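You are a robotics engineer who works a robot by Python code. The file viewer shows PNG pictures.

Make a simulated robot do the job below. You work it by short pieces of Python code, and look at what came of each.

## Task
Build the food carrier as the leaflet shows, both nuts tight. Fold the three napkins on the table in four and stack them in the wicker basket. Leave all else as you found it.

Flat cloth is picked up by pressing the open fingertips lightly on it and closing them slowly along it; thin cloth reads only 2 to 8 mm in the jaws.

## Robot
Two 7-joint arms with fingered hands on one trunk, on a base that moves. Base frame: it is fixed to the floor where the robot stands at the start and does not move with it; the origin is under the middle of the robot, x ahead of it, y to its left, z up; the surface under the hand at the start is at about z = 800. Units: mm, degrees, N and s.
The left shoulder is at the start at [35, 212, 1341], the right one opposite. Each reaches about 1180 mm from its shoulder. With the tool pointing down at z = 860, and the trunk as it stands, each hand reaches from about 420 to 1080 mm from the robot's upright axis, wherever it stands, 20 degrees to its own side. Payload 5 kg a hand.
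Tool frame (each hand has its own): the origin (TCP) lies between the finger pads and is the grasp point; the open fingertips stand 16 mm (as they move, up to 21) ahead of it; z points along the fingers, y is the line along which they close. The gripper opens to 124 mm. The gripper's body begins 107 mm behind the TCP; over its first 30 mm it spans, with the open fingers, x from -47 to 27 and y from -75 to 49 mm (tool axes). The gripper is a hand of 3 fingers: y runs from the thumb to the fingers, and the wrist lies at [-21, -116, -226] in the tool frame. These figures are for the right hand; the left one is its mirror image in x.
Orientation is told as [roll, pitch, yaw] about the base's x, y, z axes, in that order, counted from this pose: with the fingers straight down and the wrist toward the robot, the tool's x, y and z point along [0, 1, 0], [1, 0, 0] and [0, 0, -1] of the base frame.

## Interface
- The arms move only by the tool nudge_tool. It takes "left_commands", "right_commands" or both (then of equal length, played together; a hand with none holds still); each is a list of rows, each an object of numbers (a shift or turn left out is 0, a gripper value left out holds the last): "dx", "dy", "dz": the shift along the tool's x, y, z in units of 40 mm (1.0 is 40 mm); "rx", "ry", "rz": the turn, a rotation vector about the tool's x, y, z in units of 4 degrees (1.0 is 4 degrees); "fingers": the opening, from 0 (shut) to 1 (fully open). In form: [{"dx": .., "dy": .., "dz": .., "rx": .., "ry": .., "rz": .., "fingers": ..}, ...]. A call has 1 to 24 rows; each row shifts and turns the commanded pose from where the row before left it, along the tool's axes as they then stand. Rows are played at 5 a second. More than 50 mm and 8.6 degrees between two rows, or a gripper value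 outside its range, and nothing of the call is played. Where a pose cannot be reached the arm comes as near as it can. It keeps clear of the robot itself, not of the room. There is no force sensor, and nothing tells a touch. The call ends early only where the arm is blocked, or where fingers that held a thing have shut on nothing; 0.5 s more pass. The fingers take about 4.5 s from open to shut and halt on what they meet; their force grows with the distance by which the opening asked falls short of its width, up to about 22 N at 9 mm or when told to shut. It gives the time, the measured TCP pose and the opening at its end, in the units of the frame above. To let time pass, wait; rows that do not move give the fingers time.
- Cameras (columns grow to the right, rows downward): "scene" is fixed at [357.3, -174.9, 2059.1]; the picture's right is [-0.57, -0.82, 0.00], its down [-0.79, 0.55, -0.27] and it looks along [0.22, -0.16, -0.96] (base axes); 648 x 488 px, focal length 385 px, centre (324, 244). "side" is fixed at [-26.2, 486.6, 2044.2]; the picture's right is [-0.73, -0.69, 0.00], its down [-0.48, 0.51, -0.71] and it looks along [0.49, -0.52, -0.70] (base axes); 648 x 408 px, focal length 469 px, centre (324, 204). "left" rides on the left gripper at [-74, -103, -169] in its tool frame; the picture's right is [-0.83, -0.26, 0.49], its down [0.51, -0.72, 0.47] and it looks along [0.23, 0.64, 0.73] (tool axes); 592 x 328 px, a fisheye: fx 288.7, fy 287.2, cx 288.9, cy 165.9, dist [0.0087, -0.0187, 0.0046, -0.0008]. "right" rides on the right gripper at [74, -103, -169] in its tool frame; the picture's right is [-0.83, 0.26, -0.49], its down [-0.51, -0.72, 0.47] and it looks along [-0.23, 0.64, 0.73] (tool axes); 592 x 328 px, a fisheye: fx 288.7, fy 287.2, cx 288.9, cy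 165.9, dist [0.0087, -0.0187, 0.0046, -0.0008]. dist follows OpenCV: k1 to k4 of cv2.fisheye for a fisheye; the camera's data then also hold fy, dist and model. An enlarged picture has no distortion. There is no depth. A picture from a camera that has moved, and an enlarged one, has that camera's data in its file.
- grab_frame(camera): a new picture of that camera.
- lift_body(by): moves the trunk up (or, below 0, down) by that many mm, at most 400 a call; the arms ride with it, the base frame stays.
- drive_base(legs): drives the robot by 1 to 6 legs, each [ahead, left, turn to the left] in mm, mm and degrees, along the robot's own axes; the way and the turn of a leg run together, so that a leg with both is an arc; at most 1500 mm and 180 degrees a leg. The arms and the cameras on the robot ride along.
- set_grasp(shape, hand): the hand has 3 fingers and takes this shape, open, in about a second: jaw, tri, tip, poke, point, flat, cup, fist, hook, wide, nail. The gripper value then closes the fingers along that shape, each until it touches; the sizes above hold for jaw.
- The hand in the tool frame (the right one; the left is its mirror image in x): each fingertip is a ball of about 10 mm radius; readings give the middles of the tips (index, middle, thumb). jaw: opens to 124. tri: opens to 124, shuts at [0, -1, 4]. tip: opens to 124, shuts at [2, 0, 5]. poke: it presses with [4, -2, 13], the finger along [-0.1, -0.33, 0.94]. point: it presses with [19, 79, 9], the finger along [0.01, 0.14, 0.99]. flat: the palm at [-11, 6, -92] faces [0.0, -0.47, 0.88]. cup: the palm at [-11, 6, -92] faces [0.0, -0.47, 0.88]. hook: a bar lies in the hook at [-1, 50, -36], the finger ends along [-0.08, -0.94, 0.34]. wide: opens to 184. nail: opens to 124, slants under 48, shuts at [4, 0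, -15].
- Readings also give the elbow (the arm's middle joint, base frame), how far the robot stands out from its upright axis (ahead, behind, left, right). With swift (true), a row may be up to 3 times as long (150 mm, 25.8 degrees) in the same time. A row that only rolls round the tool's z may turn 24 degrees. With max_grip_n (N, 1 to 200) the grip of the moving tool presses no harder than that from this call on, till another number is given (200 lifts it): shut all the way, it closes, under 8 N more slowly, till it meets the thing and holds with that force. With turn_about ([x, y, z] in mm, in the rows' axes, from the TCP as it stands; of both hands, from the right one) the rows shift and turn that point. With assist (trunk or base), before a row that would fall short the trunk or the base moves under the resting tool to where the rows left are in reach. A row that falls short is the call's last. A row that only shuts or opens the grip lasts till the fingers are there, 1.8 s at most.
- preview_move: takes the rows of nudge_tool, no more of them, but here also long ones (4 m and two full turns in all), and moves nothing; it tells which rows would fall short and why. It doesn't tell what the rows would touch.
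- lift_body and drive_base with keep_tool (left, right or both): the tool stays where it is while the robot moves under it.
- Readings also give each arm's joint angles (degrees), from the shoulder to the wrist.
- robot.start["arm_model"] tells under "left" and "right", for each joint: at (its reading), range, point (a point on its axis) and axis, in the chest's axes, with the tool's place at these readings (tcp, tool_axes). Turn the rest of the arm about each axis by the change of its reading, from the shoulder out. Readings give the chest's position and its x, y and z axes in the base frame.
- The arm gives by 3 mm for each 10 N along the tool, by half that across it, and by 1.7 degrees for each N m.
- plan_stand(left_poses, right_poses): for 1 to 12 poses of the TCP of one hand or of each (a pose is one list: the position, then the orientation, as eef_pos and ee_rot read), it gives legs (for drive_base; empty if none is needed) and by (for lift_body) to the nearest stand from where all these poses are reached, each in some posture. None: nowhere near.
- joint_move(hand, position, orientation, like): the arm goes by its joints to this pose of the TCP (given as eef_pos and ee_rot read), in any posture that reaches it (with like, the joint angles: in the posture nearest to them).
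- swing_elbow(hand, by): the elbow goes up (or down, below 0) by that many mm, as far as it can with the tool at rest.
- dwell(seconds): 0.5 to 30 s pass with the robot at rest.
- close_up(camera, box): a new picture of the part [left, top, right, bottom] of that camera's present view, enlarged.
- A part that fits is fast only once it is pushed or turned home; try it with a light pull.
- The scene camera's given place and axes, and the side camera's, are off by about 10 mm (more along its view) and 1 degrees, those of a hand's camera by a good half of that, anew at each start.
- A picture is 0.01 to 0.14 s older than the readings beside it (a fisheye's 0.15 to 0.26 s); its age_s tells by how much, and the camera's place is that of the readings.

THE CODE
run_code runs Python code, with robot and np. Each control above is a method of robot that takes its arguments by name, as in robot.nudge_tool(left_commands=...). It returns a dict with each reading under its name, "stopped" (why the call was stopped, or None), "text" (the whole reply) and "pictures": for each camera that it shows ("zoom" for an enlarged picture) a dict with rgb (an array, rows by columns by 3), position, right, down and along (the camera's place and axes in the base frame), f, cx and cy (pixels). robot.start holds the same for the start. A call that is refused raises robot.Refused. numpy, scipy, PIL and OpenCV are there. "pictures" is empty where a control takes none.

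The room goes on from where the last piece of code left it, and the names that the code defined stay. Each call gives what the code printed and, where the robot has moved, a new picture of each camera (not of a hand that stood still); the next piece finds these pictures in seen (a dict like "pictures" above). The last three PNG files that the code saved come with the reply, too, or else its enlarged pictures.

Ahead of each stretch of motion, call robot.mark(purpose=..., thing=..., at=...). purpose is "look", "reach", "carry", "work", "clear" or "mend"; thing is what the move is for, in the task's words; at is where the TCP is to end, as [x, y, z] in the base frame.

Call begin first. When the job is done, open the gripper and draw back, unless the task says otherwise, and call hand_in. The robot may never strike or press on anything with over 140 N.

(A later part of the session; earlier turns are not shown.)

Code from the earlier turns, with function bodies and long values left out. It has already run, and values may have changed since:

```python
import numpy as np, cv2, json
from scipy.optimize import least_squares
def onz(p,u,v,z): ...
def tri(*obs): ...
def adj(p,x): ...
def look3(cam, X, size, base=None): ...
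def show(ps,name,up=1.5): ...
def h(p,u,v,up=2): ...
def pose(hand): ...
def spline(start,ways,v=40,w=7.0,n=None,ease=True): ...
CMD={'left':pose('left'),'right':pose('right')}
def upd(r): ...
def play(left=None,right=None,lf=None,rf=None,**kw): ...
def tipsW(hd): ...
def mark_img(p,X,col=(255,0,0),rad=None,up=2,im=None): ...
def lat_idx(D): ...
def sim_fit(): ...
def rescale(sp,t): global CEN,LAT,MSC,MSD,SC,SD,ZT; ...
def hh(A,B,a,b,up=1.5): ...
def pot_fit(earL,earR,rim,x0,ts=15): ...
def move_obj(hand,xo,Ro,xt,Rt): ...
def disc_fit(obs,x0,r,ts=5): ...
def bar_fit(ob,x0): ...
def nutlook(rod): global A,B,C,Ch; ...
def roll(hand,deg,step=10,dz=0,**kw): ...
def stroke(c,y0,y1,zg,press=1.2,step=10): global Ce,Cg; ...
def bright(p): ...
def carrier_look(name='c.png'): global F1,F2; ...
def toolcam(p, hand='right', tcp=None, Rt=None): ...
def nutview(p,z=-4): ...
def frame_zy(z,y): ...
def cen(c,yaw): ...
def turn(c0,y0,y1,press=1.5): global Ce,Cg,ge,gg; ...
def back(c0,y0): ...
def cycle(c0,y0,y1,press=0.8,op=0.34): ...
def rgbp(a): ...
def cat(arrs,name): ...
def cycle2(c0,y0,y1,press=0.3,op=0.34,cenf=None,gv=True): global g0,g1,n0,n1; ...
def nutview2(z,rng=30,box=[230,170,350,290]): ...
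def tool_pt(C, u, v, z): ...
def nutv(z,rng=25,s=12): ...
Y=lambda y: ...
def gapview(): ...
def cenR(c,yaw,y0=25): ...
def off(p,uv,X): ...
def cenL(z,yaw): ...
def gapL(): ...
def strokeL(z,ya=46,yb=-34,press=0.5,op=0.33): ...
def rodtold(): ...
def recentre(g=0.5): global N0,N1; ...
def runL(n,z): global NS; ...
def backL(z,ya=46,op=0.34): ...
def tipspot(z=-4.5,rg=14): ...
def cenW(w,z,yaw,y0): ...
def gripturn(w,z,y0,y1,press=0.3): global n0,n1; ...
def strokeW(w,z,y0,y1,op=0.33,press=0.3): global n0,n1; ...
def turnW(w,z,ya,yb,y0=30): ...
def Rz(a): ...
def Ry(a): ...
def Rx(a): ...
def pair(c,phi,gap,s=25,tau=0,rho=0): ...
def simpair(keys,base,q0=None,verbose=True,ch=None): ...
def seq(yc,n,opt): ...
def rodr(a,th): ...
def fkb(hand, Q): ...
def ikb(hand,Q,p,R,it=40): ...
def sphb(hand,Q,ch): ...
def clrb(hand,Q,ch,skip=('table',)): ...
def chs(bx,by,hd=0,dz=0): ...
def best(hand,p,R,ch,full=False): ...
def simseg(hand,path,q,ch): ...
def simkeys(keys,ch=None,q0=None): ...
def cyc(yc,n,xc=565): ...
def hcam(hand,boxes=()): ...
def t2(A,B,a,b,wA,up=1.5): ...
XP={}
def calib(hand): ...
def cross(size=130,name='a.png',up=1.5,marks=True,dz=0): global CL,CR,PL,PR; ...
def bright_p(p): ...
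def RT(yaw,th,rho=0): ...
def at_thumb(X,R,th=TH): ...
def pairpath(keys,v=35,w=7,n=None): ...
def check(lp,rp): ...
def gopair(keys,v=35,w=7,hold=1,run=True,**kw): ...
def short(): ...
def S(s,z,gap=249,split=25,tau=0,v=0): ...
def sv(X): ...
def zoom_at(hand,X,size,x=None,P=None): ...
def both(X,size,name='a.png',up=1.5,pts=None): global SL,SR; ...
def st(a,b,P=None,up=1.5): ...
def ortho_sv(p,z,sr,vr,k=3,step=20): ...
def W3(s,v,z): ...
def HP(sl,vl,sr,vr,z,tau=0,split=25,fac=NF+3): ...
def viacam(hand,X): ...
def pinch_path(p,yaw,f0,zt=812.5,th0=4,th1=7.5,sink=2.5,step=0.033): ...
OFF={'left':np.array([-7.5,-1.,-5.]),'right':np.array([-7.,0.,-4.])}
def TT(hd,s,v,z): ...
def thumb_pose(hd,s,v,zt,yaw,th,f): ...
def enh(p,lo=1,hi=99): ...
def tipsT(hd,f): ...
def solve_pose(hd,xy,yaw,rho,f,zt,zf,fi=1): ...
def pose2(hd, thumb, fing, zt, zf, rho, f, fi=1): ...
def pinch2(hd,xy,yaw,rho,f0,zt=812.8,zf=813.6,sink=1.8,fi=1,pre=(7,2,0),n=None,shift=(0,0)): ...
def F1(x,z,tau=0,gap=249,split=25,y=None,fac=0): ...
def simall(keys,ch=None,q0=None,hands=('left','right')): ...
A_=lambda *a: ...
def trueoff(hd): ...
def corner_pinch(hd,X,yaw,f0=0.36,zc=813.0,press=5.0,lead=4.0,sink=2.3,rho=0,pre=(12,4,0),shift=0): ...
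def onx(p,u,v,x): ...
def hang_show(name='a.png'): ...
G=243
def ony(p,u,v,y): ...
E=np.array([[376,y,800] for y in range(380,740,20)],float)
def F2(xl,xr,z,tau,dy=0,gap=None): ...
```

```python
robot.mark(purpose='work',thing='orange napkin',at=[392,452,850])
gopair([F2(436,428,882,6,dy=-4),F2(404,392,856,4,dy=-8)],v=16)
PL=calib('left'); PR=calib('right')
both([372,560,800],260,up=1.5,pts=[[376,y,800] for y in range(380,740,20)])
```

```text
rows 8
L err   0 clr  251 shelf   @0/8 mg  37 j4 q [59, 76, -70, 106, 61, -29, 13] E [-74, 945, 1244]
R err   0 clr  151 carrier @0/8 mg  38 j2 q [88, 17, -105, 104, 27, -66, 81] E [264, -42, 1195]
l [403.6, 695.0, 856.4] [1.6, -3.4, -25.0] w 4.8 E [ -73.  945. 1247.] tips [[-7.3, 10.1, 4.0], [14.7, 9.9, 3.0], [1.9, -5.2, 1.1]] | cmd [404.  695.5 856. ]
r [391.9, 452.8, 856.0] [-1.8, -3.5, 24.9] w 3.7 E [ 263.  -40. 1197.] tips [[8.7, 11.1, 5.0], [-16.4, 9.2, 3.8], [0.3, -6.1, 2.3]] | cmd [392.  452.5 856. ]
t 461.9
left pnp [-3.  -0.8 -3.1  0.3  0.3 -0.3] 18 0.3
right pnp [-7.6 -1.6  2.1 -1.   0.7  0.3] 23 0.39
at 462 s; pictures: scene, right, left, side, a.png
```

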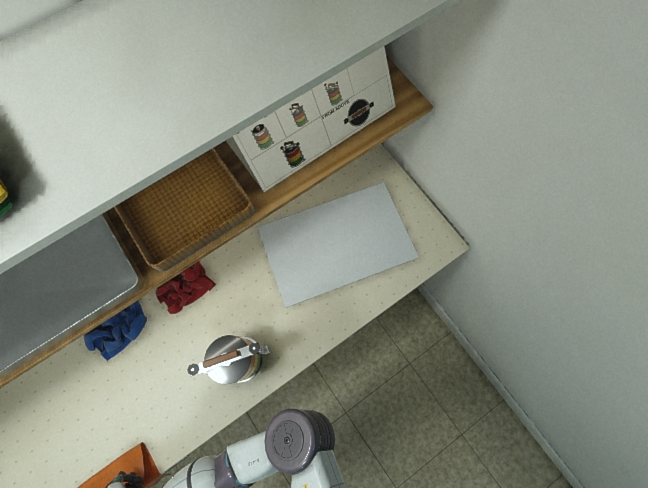

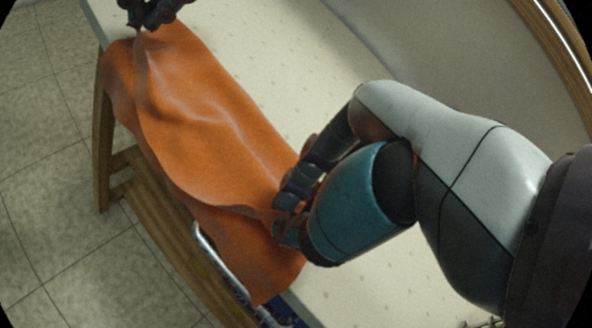

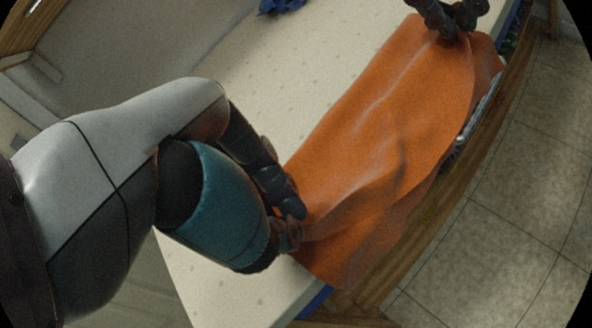

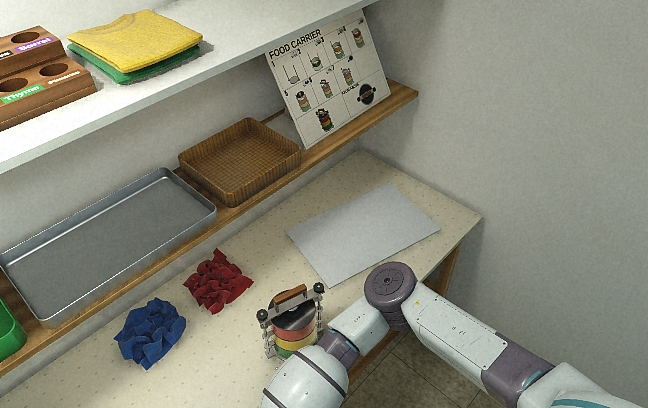

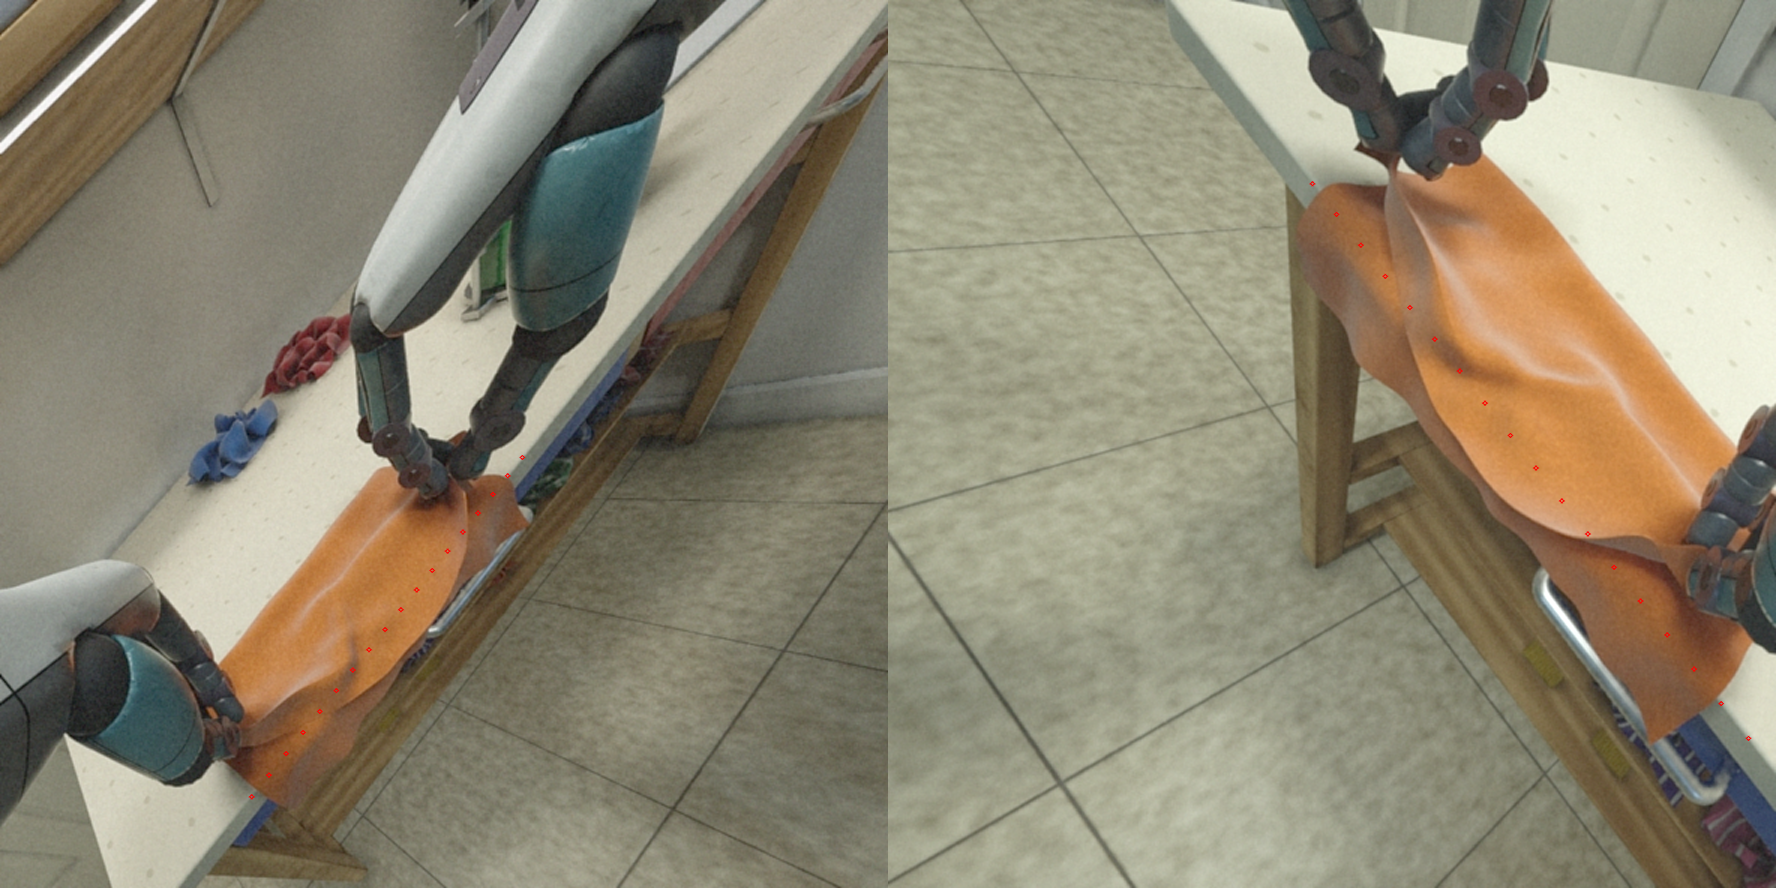

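```python
def curve3(PA,ca,PB,cb,up=1.5,offB=888):
    cb=np.array(cb,float); t=np.linspace(0,len(cb)-1,400); dense=np.c_[np.interp(t,np.arange(len(cb)),cb[:,0]),np.interp(t,np.arange(len(cb)),cb[:,1])]
    for a in ca:
        res=[tri(h(PA,*a,up),h(PB,b[0]-offB,b[1],up)) for b in dense]; e=np.array([r_[1][0] for r_ in res])
        idx=[i for i in range(1,len(e)-1) if e[i]<=e[i-1] and e[i]<e[i+1] and e[i]<1.5]
        print(a,[res[i][0].round().tolist() for i in idx[:3]])
curve3(SL,[(270,740),(330,715),(390,675),(430,625),(458,575),(465,530)],SR,[(1392,175),(1388,230),(1398,290),(1412,350),(1435,410),(1465,460),(1505,500),(1550,527),(1600,540),(1640,555),(1680,565)])
z=look3('scene',[440,470,800],260); show([mark_img(bright_p(z),E,up=1.5)],'a.png',1)
print([onz(z,*uv,806).round() for uv in[(0,0)]])
ZS=z
```

```text
(270, 740) [[389.0, 680.0, 807.0], [3461.0, 885.0, -4284.0]]
(330, 715) [[375.0, 636.0, 784.0], [524.0, 587.0, 478.0]]
(390, 675) [[371.0, 574.0, 755.0], [372.0, 573.0, 752.0]]
(430, 625) [[340.0, 562.0, 828.0], [341.0, 560.0, 824.0], [343.0, 557.0, 820.0]]
(458, 575) [[321.0, 567.0, 883.0], [321.0, 566.0, 882.0], [322.0, 565.0, 880.0]]
(465, 530) [[316.0, 572.0, 914.0], [316.0, 571.0, 913.0], [316.0, 570.0, 912.0]]
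[array([629., 518., 806.])]
at 462 s; pictures: a.png
```

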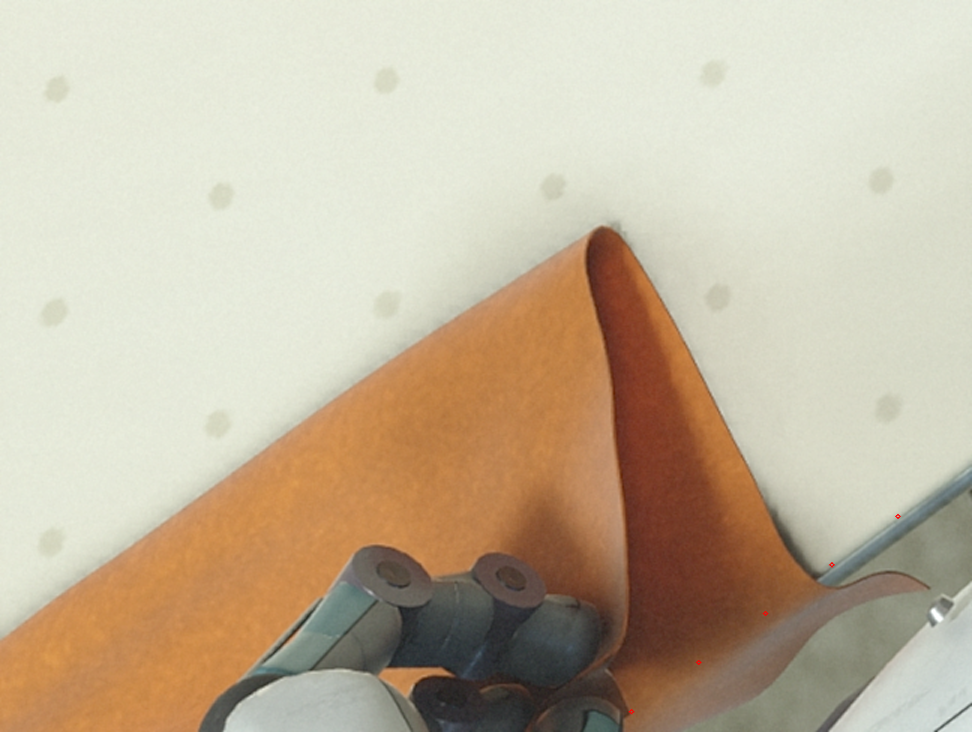

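```python
for uv in [(603,227),(400,355),(200,490),(0,637)]: print(onz(*h(ZS,*uv,1.5),808).round())
for uv in [(1487,157),(1600,300),(1720,430)]: print('R',onz(*h(SR,uv[0]-888,uv[1],1.5),810).round())
for uv in [(385,468),(320,555),(230,655)]: print('L',onz(*h(SL,*uv,1.5),810).round())
print(onz(*h(ZS,820,582,1.5),800).round(), onz(*h(ZS,625,640,1.5),850).round(),tipsW('right').round())
```

```text
[483. 408. 808.]
[487. 467. 808.]
[488. 526. 808.]
[487. 585. 808.]
R [476. 728. 810.]
R [474. 612. 810.]
R [484. 506. 810.]
L [479. 398. 810.]
L [471. 514. 810.]
L [478. 644. 810.]
[374. 405. 800.] [391. 429. 850.] [[399. 465. 851.]
 [407. 442. 853.]
 [386. 451. 853.]]
at 462 s; pictures: none, as the robot has not moved
```

```python
robot.mark(purpose='work',thing='orange napkin',at=[386,441,827])
gopair([F2(397,386,827,4,dy=-10,gap=262)],v=9,hold=1)
robot.mark(purpose='clear',thing='orange napkin',at=[400,441,880])
l0,r0=CMD['left'],CMD['right']
l1=(l0[0]+[0,0,8],l0[1]); r1=(r0[0]+[0,0,8],r0[1])
l2=(A_(372,690,885),RT(-18,12)); r2=(A_(410,462,888),RT(42,4))
lp=[l0]*4+[l1]+spline(l1,[l2],n=4); rp=[r0]*4+[r1]+spline(r1,[r2],n=4)
if check(lp,rp):
    r=play(left=lp+[l2],right=rp+[r2],lf=0.33,rf=0.33); short()
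    PL=calib('left'); PR=calib('right')
    both([400,560,800],260,up=1.5,pts=[[376,y,800] for y in range(380,740,20)])
```

```text
rows 5
L err   0 clr  329 shelf   @0/5 mg  38 j4 q [58, 76, -73, 104, 60, -25, 14] E [-73, 944, 1239]
R err   0 clr  146 carrier @4/5 mg  39 j4 q [86, 18, -106, 104, 24, -64, 82] E [256, -49, 1180]
l [396.6, 702.4, 827.4] [1.6, -3.5, -25.0] w 4.8 E [ -74.  944. 1239.] tips [[-7.3, 10.1, 4.0], [14.7, 9.9, 3.0], [1.9, -5.2, 1.1]] | cmd [397. 703. 827.]
r [385.8, 440.9, 827.0] [-1.8, -3.5, 25.0] w 3.7 E [ 256.  -48. 1181.] tips [[8.7, 11.1, 5.0], [-16.4, 9.2, 3.8], [0.3, -6.1, 2.3]] | cmd [386. 441. 827.]
t 463.4
L err   0 clr  343 shelf   @4/9 mg  28 j4 q [50, 83, -66, 115, 34, -22, 45] E [-119, 959, 1275]
R err   0 clr  146 carrier @6/9 mg  39 j4 q [94, 19, -107, 102, 37, -48, 65] E [271, -59, 1244]
l [371.2, 689.8, 885.6] [-0.1, -11.8, -17.9] w 40.5 E [-119.  959. 1275.] tips [[-8.2, 29.3, 5.1], [15.5, 30.0, 5.1], [0.5, -31.2, 2.6]] | cmd [372. 690. 885.]
r [410.6, 462.1, 888.5] [0.0, -4.2, 41.9] w 41.1 E [ 271.  -60. 1241.] tips [[9.3, 30.1, 5.3], [-16.1, 29.5, 4.9], [0.0, -30.9, 4.2]] | cmd [410. 462. 888.]
t 467.5
left pnp [-3.  -2.  -1.9  0.3  0.4  0. ] 16 0.36
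right pnp [-7.3 -2.   0.6 -1.2  0.3  0.3] 22 0.33
at 468 s; pictures: scene, right, left, side, a.png
```

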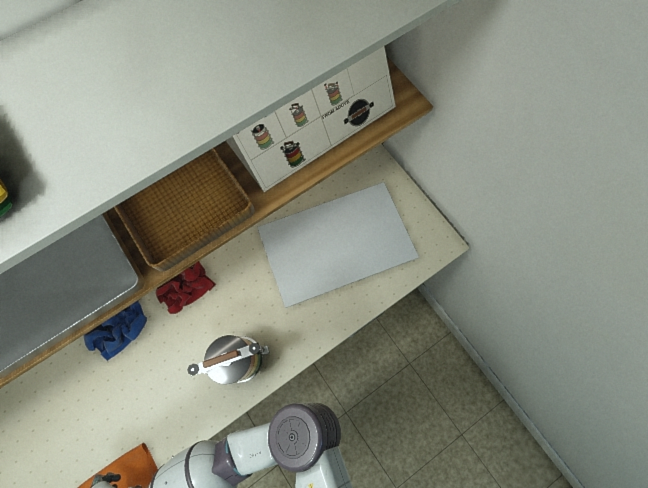

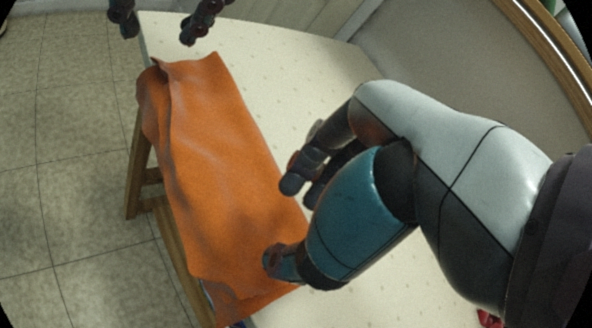

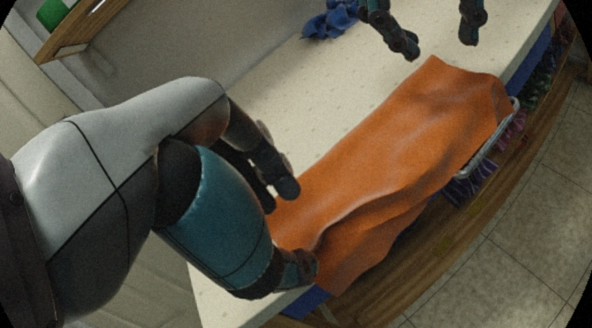

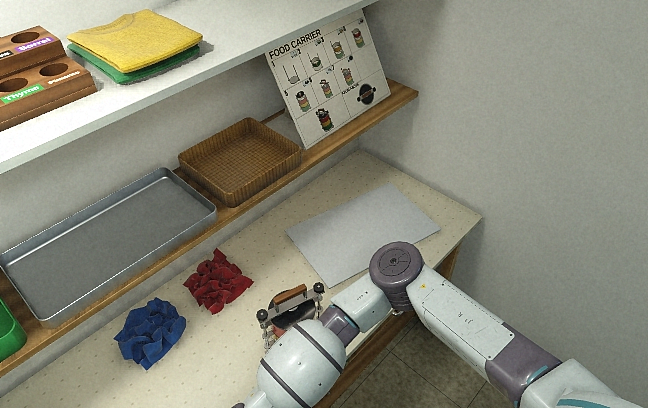

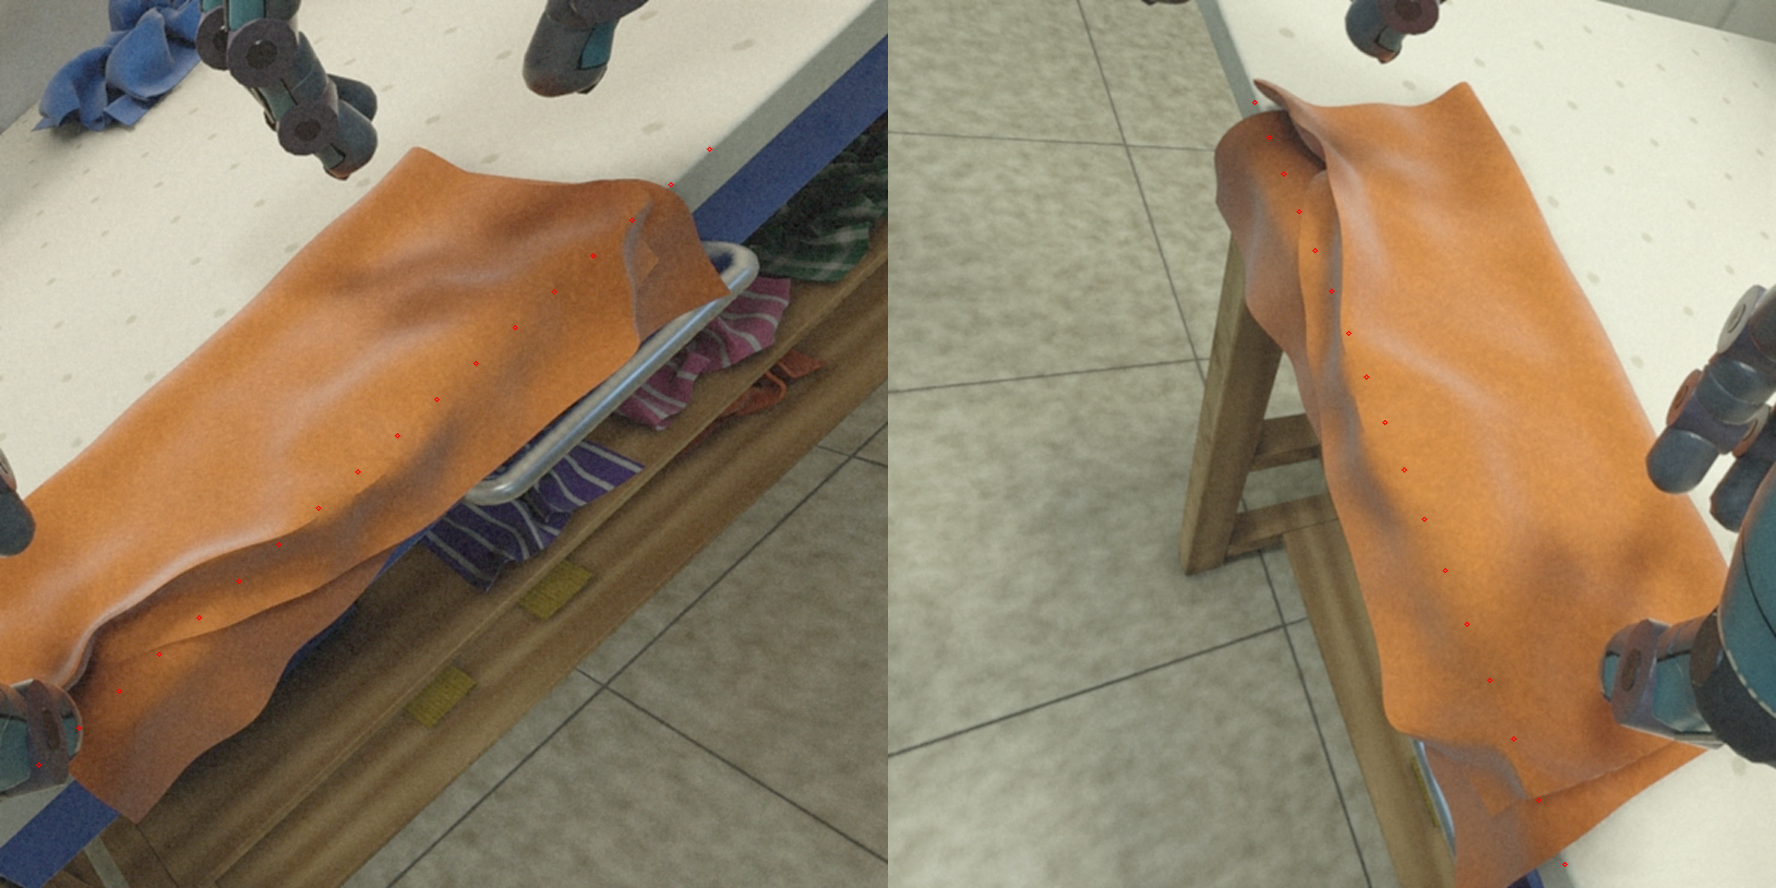

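```python
for uv in [(1465,85),(1545,230),(1640,420),(1720,555)]: print('crease R',onz(*h(SR,uv[0]-888,uv[1],1.5),808).round())
for uv in [(415,148),(300,250),(130,410),(30,492)]: print('crease L',onz(*h(SL,*uv,1.5),808).round())
st((135,822),(1217,200)); st((730,292),(1455,905)); st((255,720),(1247,305)); st((640,345),(1392,725))
def thumbpose(hd,X,R,f):
    return (np.array(X,float)-OFF[hd]-R@tipsT(hd,f)[2],R)
OFF['left']=A_(-8,-1,-5); OFF['right']=A_(-6,0,-5.5)
RC=RT(10,68)
kA=thumbpose('left',(312,610,800),RT(0,42),0.6); kB=thumbpose('left',(328,552,742),RC,0.6)
for yaw in(70,80,90):
    kr=(A_(476,560,866),RT(yaw,4))
    lp,rp=pairpath([(kA,(A_(445,505,885),RT((42+yaw)/2,4))),(kB,kr)],v=30,w=7.5); print(yaw,len(lp),check(lp,rp))
```

```text
crease R [479. 738. 808.]
crease R [482. 642. 808.]
crease R [480. 535. 808.]
crease R [485. 467. 808.]
crease L [483. 401. 808.]
crease L [485. 476. 808.]
crease L [482. 591. 808.]
crease L [487. 653. 808.]
[363.8 711.8 748.4] sv [-163.7  104.   748.4] [0.7, 0.7]
[355.1 401.7 754.4] sv [ -91.9 -197.8  754.4] [0.7, 0.7]
[359.2 649.7 752.3] sv [-152.1   42.8  752.3] [0.7, 0.7]
[347.1 461.1 784.6] sv [-114.9 -142.5  784.6] [0.3, 0.3]
L err   0 clr  366 shelf   @0/10 mg  23 j4 q [14, 46, -52, 102, -90, -70, 125] E [-169, 812, 988]
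R err   0 clr  144 carrier @3/10 mg  26 j2 q [101, 3, -117, 75, 89, -22, 4] E [295, 68, 1285]
70 10 True
L err   0 clr  366 shelf   @0/10 mg  23 j4 q [14, 46, -52, 102, -90, -70, 125] E [-169, 812, 988]
R err   0 clr  143 carrier @2/10 mg  27 j2 q [97, 4, -111, 71, 106, -28, -24] E [291, 63, 1257]
80 10 True
L err   0 clr  366 shelf   @0/10 mg  23 j4 q [14, 46, -52, 102, -90, -70, 125] E [-169, 812, 988]
R err   0 clr  132 nutL    @9/10 mg  26 j3 q [93, 4, -104, 65, 113, -37, -43] E [285, 69, 1228]
90 10 True
at 468 s; pictures: scene, side
```

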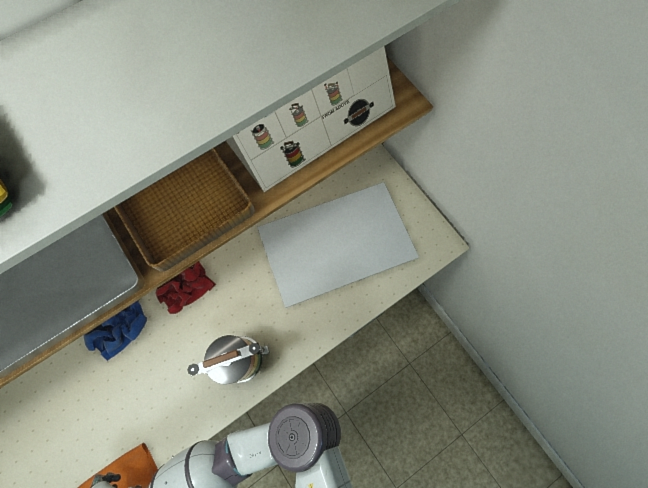

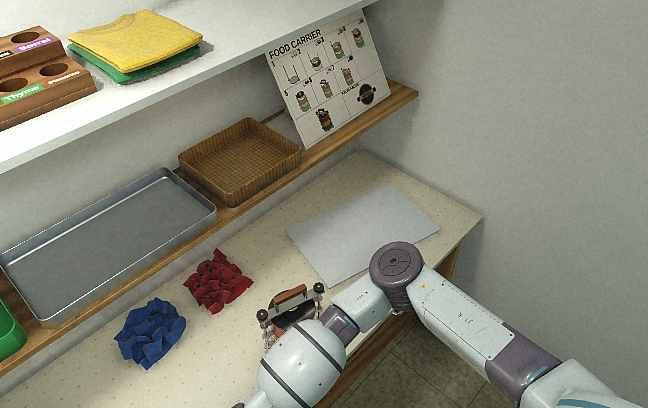

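```python
kB=thumbpose('left',(326,552,735),RC,0.62); kr=(A_(478,560,862),RT(90,3))
robot.mark(purpose='reach',thing='orange napkin',at=kB[0].tolist())
gopair([(kA,(A_(445,505,885),RT(66,4))),(kB,kr)],v=28,w=7.5,lf=0.62,rf=0.38,hold=2)
PR=calib('right'); PL=robot.grab_frame(camera='left')['pictures']['left']; hang_show()
print(trueoff('right'))
```

```text
rows 10
L err   0 clr  366 shelf   @0/10 mg  22 j4 q [14, 46, -52, 101, -91, -70, 125] E [-169, 810, 986]
R err   0 clr  134 nutL    @9/10 mg  26 j2 q [93, 3, -105, 64, 113, -37, -43] E [285, 74, 1229]
l [347.8, 555.3, 787.9] [-0.3, -67.9, 10.1] w 75.1 E [-164.  814.  989.] tips [[-8.7, 48.0, 5.1], [16.4, 47.3, 5.1], [0.3, -49.2, 3.0]] | cmd [348.3 555.5 787.4]
r [478.0, 560.3, 861.9] [0.0, -3.0, 90.1] w 46.6 E [ 280.   71. 1211.] tips [[9.3, 32.7, 5.2], [-16.0, 33.1, 4.6], [0.3, -33.8, 2.8]] | cmd [478. 560. 862.]
t 470.3
right pnp [-2.3 -1.6  0.4 -0.5 -0.2  0.7] 8 0.34
[-4.01  1.87 -6.16]
at 470 s; pictures: scene, right, left, side, a.png
```

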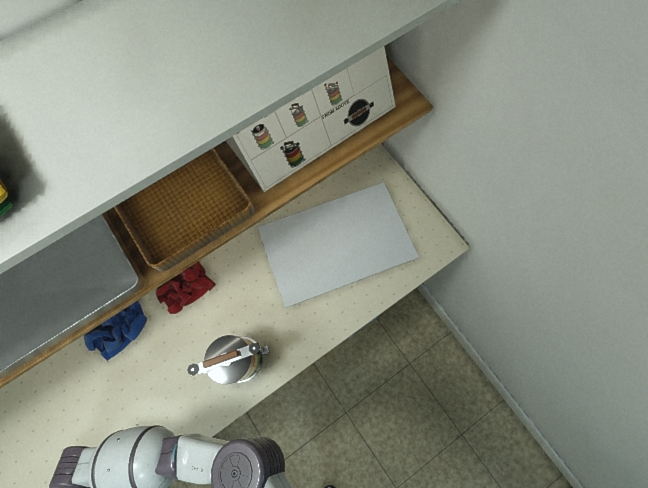

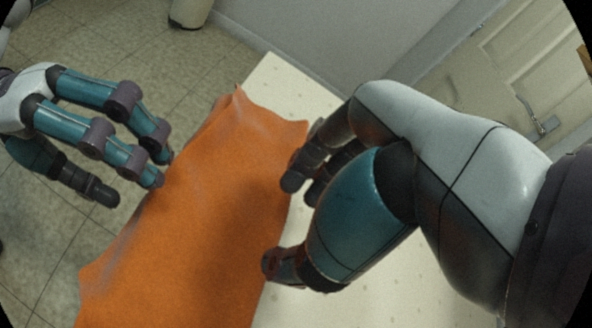

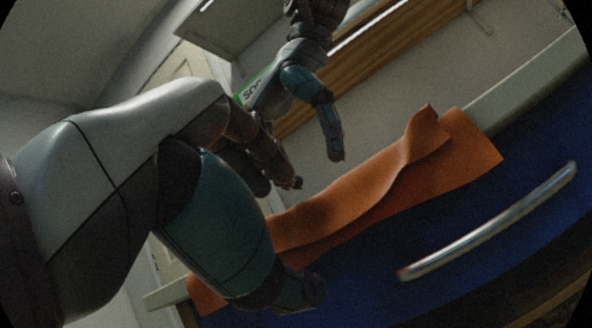

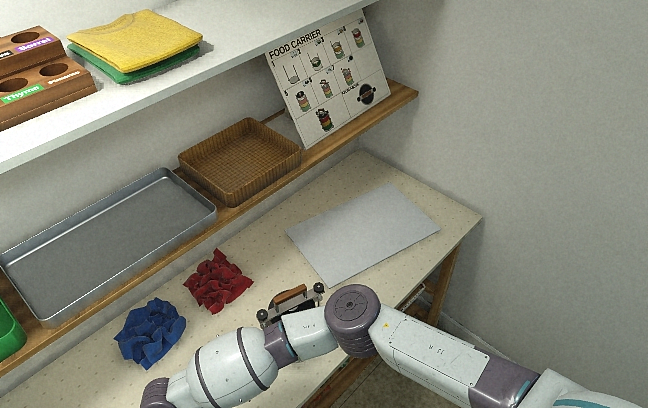

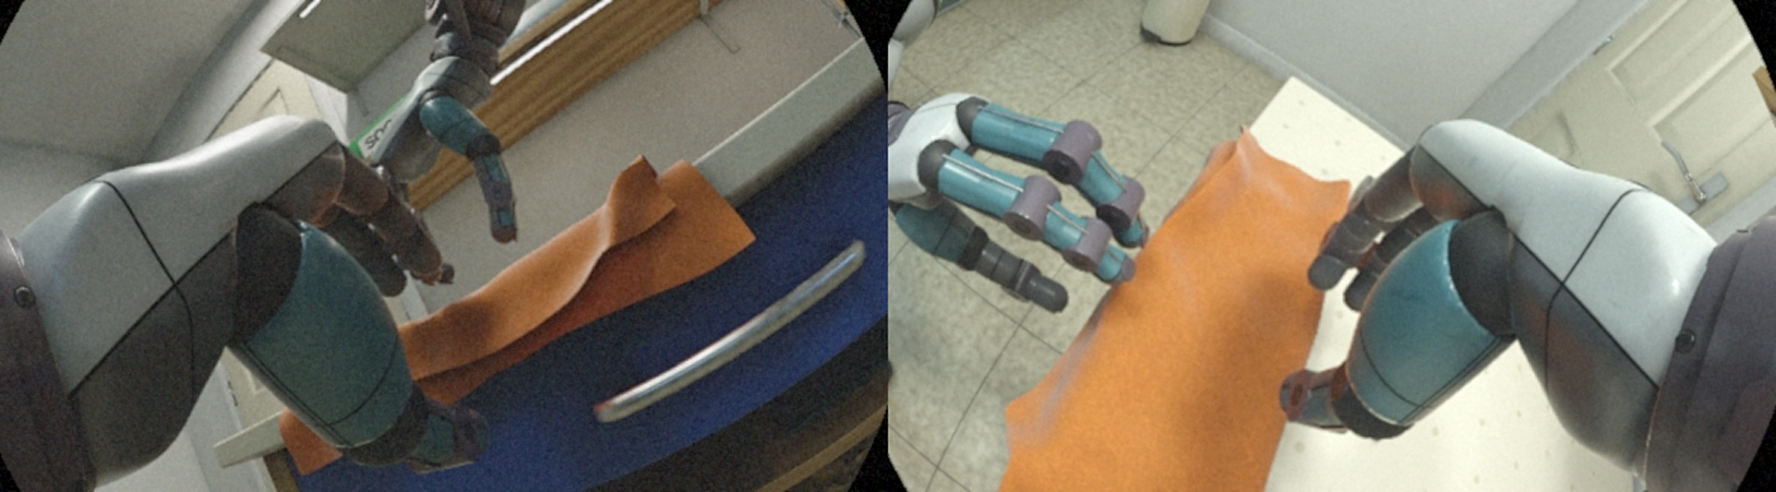

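```python
XP['left']=np.array([-3,-1,-3,0.3,0.3,-0.2])
A=zoom_at('left',[360,540,770],170,XP['left']); B=zoom_at('right',[345,555,780],170,XP['right']); Wd=zoom_at('left',[376,480,780],420,XP['left'])
T=tipsW('left')+OFF['left']; E2=np.r_[E,E-[0,0,28],[[362,y,750] for y in range(380,740,20)]]
show([mark_img(bright_p(A),E2,(0,255,0),im=mark_img(bright_p(A),T,rad=10,up=1.2),up=1.2),mark_img(bright_p(B),E,(0,255,0),im=mark_img(bright_p(B),T,rad=10,up=1.2),up=1.2)],'a.png',1)
show([mark_img(bright_p(Wd),E2,(0,255,0),up=1.5)],'b.png',1)
print(T.round())
```

```text
[[364. 550. 825.]
 [359. 574. 825.]
 [324. 552. 736.]]
at 470 s; pictures: a.png, b.png
```

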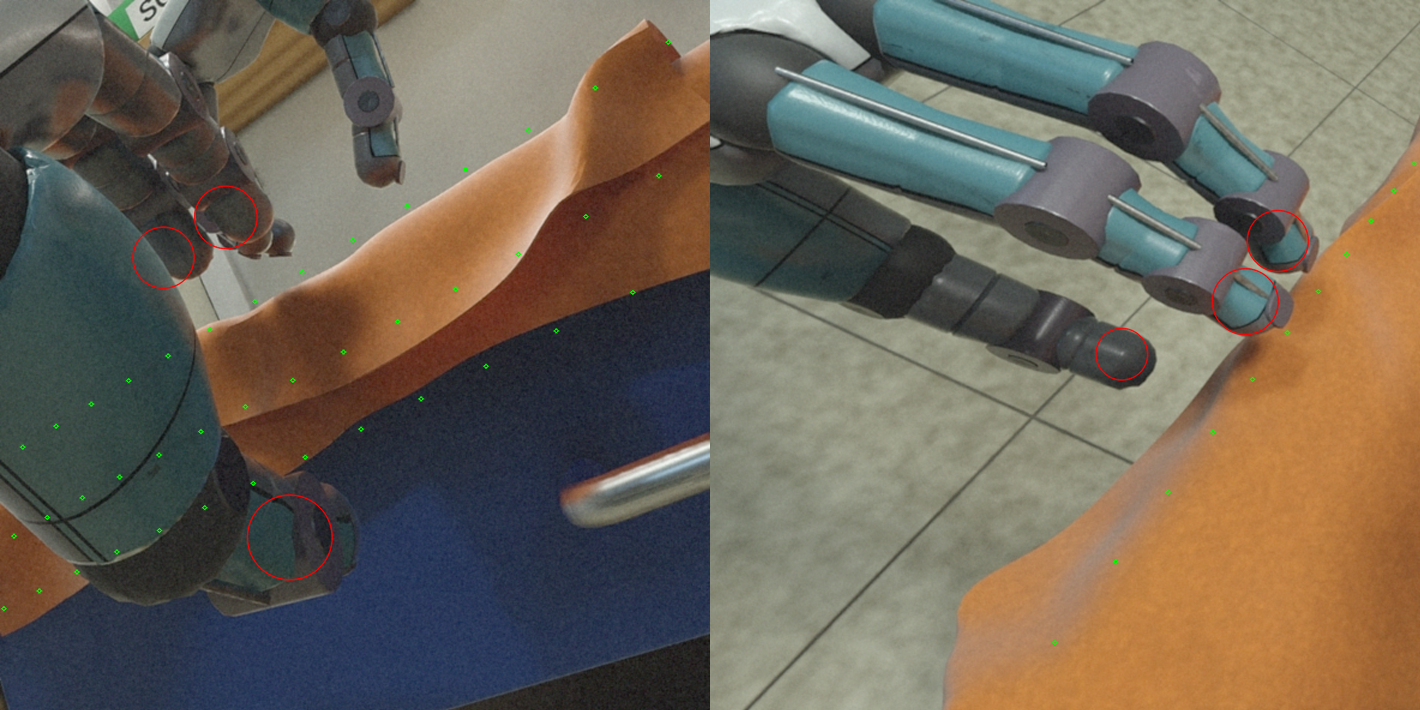

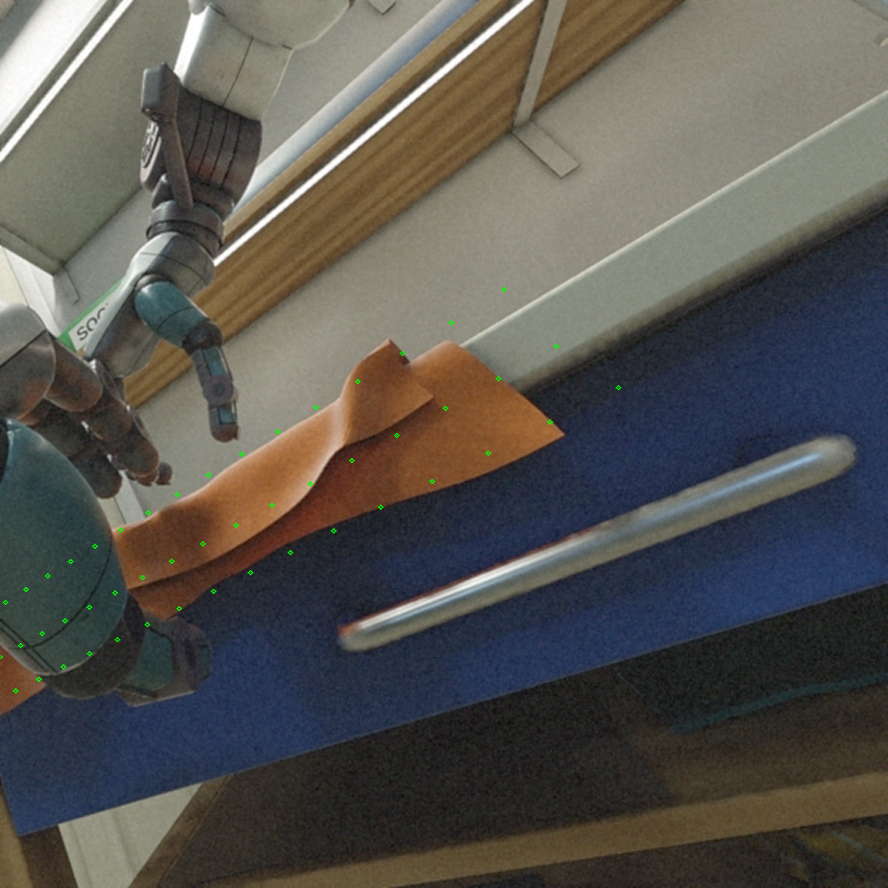

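```python
def fit_edge(P,pts,x0=np.zeros(6)):
    def f(x):
        q=adj(P,x); r=[onx(*h(q,*uv,1.5),376)[2]-799.5 for uv in pts]
        return np.r_[np.array(r)/0.7,x[:3]/4,x[3:]/0.7]
    return least_squares(f,x0).x
dx=fit_edge(Wd,[(465,346),(600,265),(750,174),(885,92)]); print(dx.round(2))
W2=adj(Wd,dx); A2=adj(A,dx)
print('underside',[onx(*h(W2,*uv,1.5),376).round().tolist() for uv in[(530,392),(700,300),(885,205)]])
print('corner',onx(*h(W2,563,435,1.5),355).round(),'top corner',onx(*h(W2,433,398,1.5),358).round())
print('bottom hem',[onx(*h(A2,*uv,1.2),361).round().tolist() for uv in[(290,472),(330,440),(420,390),(520,338)]])
print('top hem',[onx(*h(A2,*uv,1.2),352).round().tolist() for uv in[(225,425),(300,402),(400,355),(500,280)]])
print('index',tri(h(A2,238,218,1.2),h(B,1250-710,303,1.2)),'told',tipsW('left')[0].round(1))
print('thumb',tri(h(A2,302,533,1.2),h(B,1127-710,357,1.2)),'told',tipsW('left')[2].round(1))
```

```text
[-1.27  0.    7.03  0.04 -0.83  0.01]
underside [[376.0, 395.0, 772.0], [376.0, 343.0, 772.0], [376.0, 300.0, 771.0]]
corner [355. 401. 754.] top corner [358. 423. 786.]
bottom hem [[361.0, 567.0, 758.0], [361.0, 550.0, 761.0], [361.0, 519.0, 762.0], [361.0, 489.0, 762.0]]
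top hem [[352.0, 575.0, 778.0], [352.0, 549.0, 773.0], [352.0, 516.0, 772.0], [352.0, 484.0, 776.0]]
index (array([365.99, 546.91, 833.59]), [1.2, 1.2]) told [371.7 550.7 830.5]
thumb (array([328.04, 549.88, 744.33]), [1.2, 1.2]) told [332.3 552.8 741.2]
at 470 s; pictures: none, as the robot has not moved
```

```python
OFF['left']=A_(-5,-2.5,3)
def scoop_path(y,zh=760,RC=RC):
    way=[((345,744-760+zh),0.58),((362,744-760+zh),0.54),((370,745-760+zh),0.51),((369,750-760+zh),0.47),((367,756-760+zh),0.43),((364.5,763),0.39),((362,769),0.35),((360,775),0.31),((358.5,780),0.27),((357,784),0.23),((356.5,787),0.19),((356,789),0.15),((356,789),0.11),((356,789),0.07),((356,789),0.04)]
    return [thumbpose('left',(x,y,z),RC,f) for (x,z),f in way],[f for _,f in way]
lp,lf=scoop_path(557); LP,LF=lp,lf
robot.mark(purpose='reach',thing='orange napkin',at=lp[-1][0].tolist())
if check(lp,None):
    r=play(left=lp[:11],lf=lf[:11]); short(); print(r['stopped'])
    A=zoom_at('left',[360,557,795],130); B=zoom_at('right',[355,557,795],130,XP['right']); show([bright_p(A),bright_p(B)],'a.png',1.5)
```

```text
L err   0 clr  401 carrier @2/15 mg  41 j4 q [16, 47, -53, 102, -89, -70, 124] E [-158, 817, 992]
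l [365.6, 559.4, 806.5] [-0.2, -67.8, 10.0] w 26.2 E [-155.  820.  995.] tips [[-8.0, 21.3, 4.5], [15.0, 21.2, 5.2], [-0.8, -24.0, 2.4]] | cmd [366.  560.3 806.7]
r [478.1, 560.3, 862.0] [0.0, -3.0, 90.0] w 46.6 E [ 280.   71. 1211.] tips [[9.3, 32.7, 5.2], [-16.0, 33.1, 4.6], [0.3, -33.8, 2.8]] | cmd [478. 560. 862.]
t 473.0
None
at 474 s; pictures: scene, left, side, a.png
```

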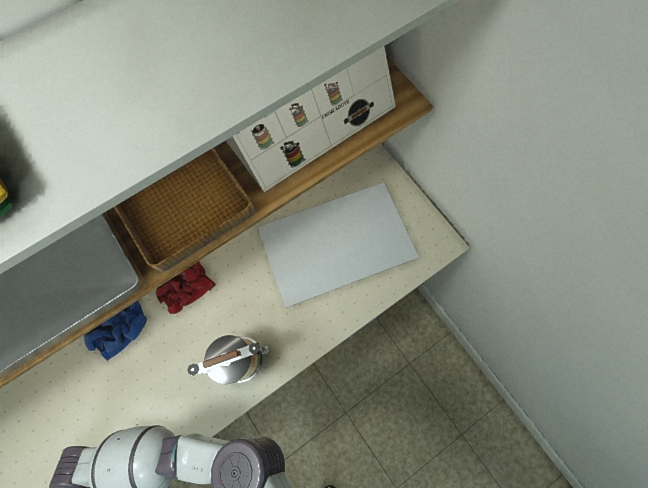

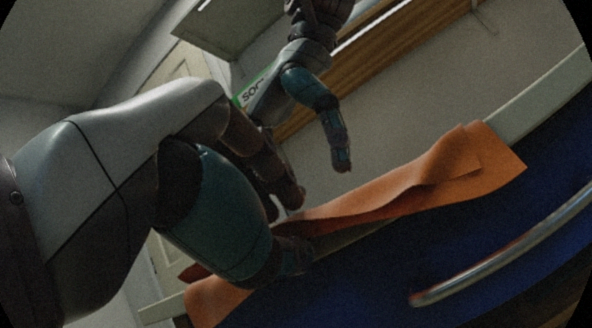

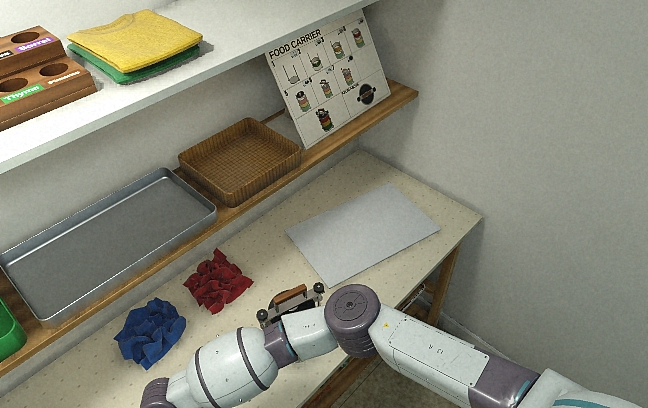

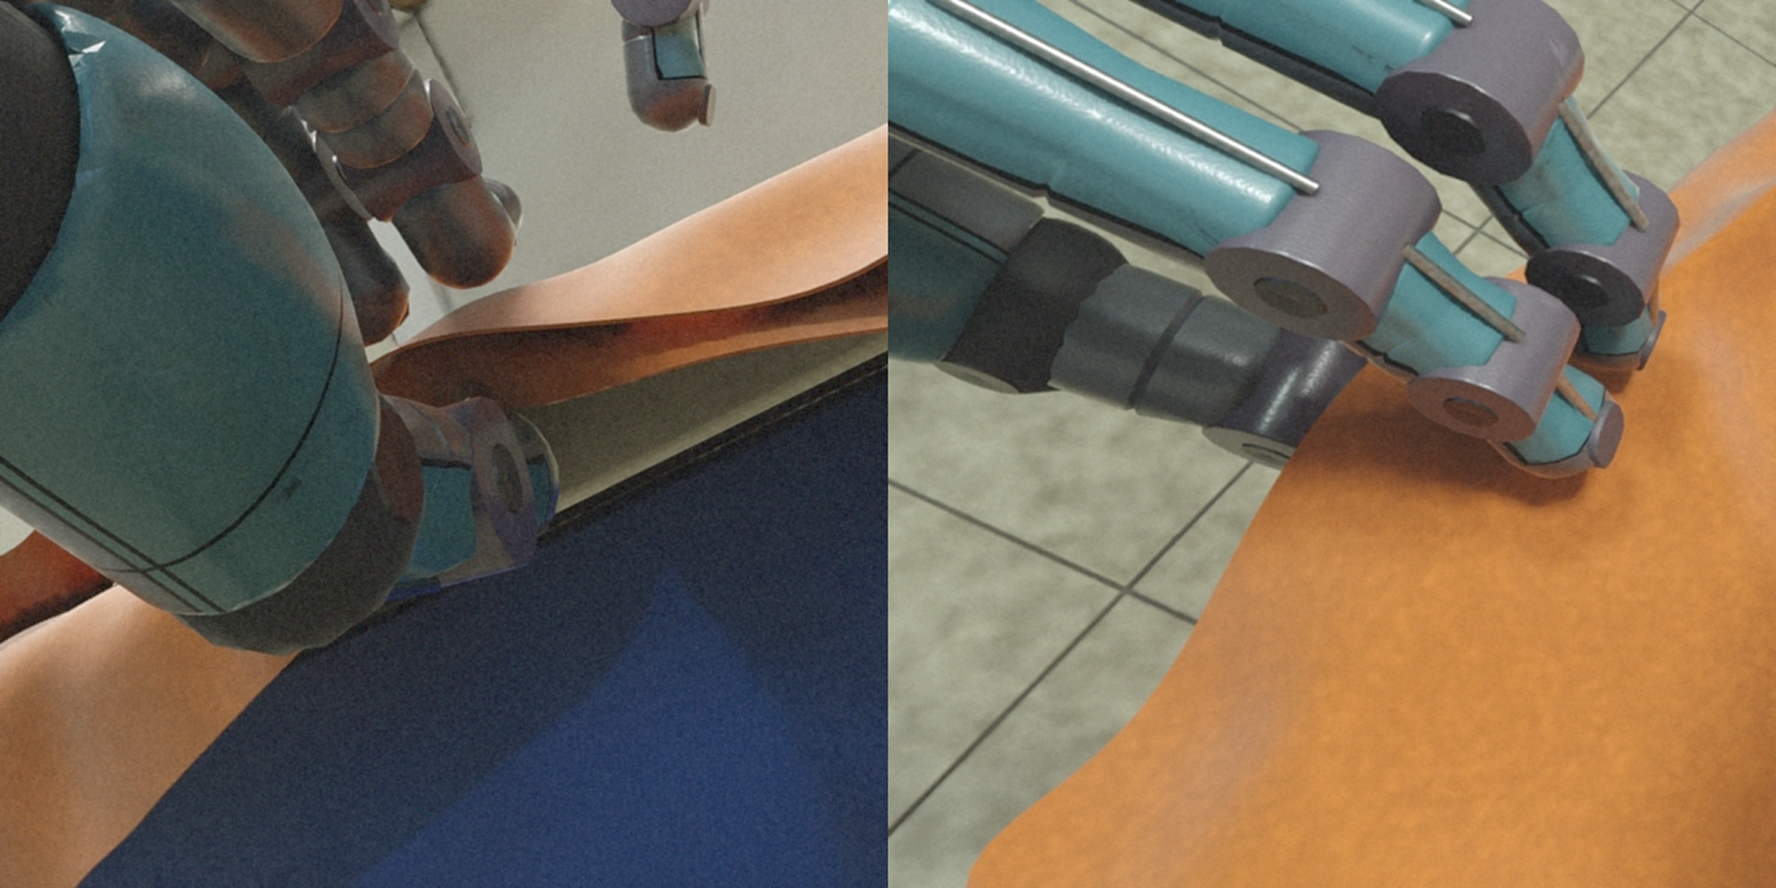

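```python
OFF['right']=A_(-4.5,1.5,-6)
rp,rf=corner_pinch('right',(469,524),90,f0=0.38,zc=813,press=5.8,lead=0.8,sink=1.8,pre=(22,9,3,0))
lp=LP[11:]; lf=LF[11:-1]+[0.0]
robot.mark(purpose='reach',thing='orange napkin',at=rp[-1][0].tolist())
if check(lp,rp):
    r=play(left=lp,right=rp+[rp[-1]]*4,lf=lf,rf=rf); short(); print(r['stopped'])
    A=zoom_at('right',pose('right')[0],130); B=zoom_at('right',[365,557,800],150,XP['right']); show([bright_p(A),bright_p(B)],'a.png',1.5)
```

```text
L err   0 clr  411 carrier @0/4 mg  41 j4 q [16, 47, -53, 102, -89, -70, 124] E [-157, 817, 993]
R err   0 clr  120 nutL    @10/12 mg  24 j2 q [88, 2, -102, 61, 107, -39, -44] E [273, 81, 1187]
l [360.9, 558.5, 801.0] [-0.2, -67.9, 10.0] w 0.0 E [-157.  817.  994.] tips [[-5.9, 7.8, 6.7], [14.7, 5.1, 4.5], [1.5, -11.5, 3.8]] | cmd [362.  559.7 800.1]
r [473.1, 558.0, 819.8] [0.2, -2.2, 90.0] w 9.2 E [ 273.   82. 1189.] tips [[7.8, 11.8, 4.5], [-14.3, 12.3, 3.6], [1.4, -6.0, 0.8]] | cmd [473.5 556.9 816.4]
t 477.6
None
at 478 s; pictures: scene, right, left, side, a.png
```

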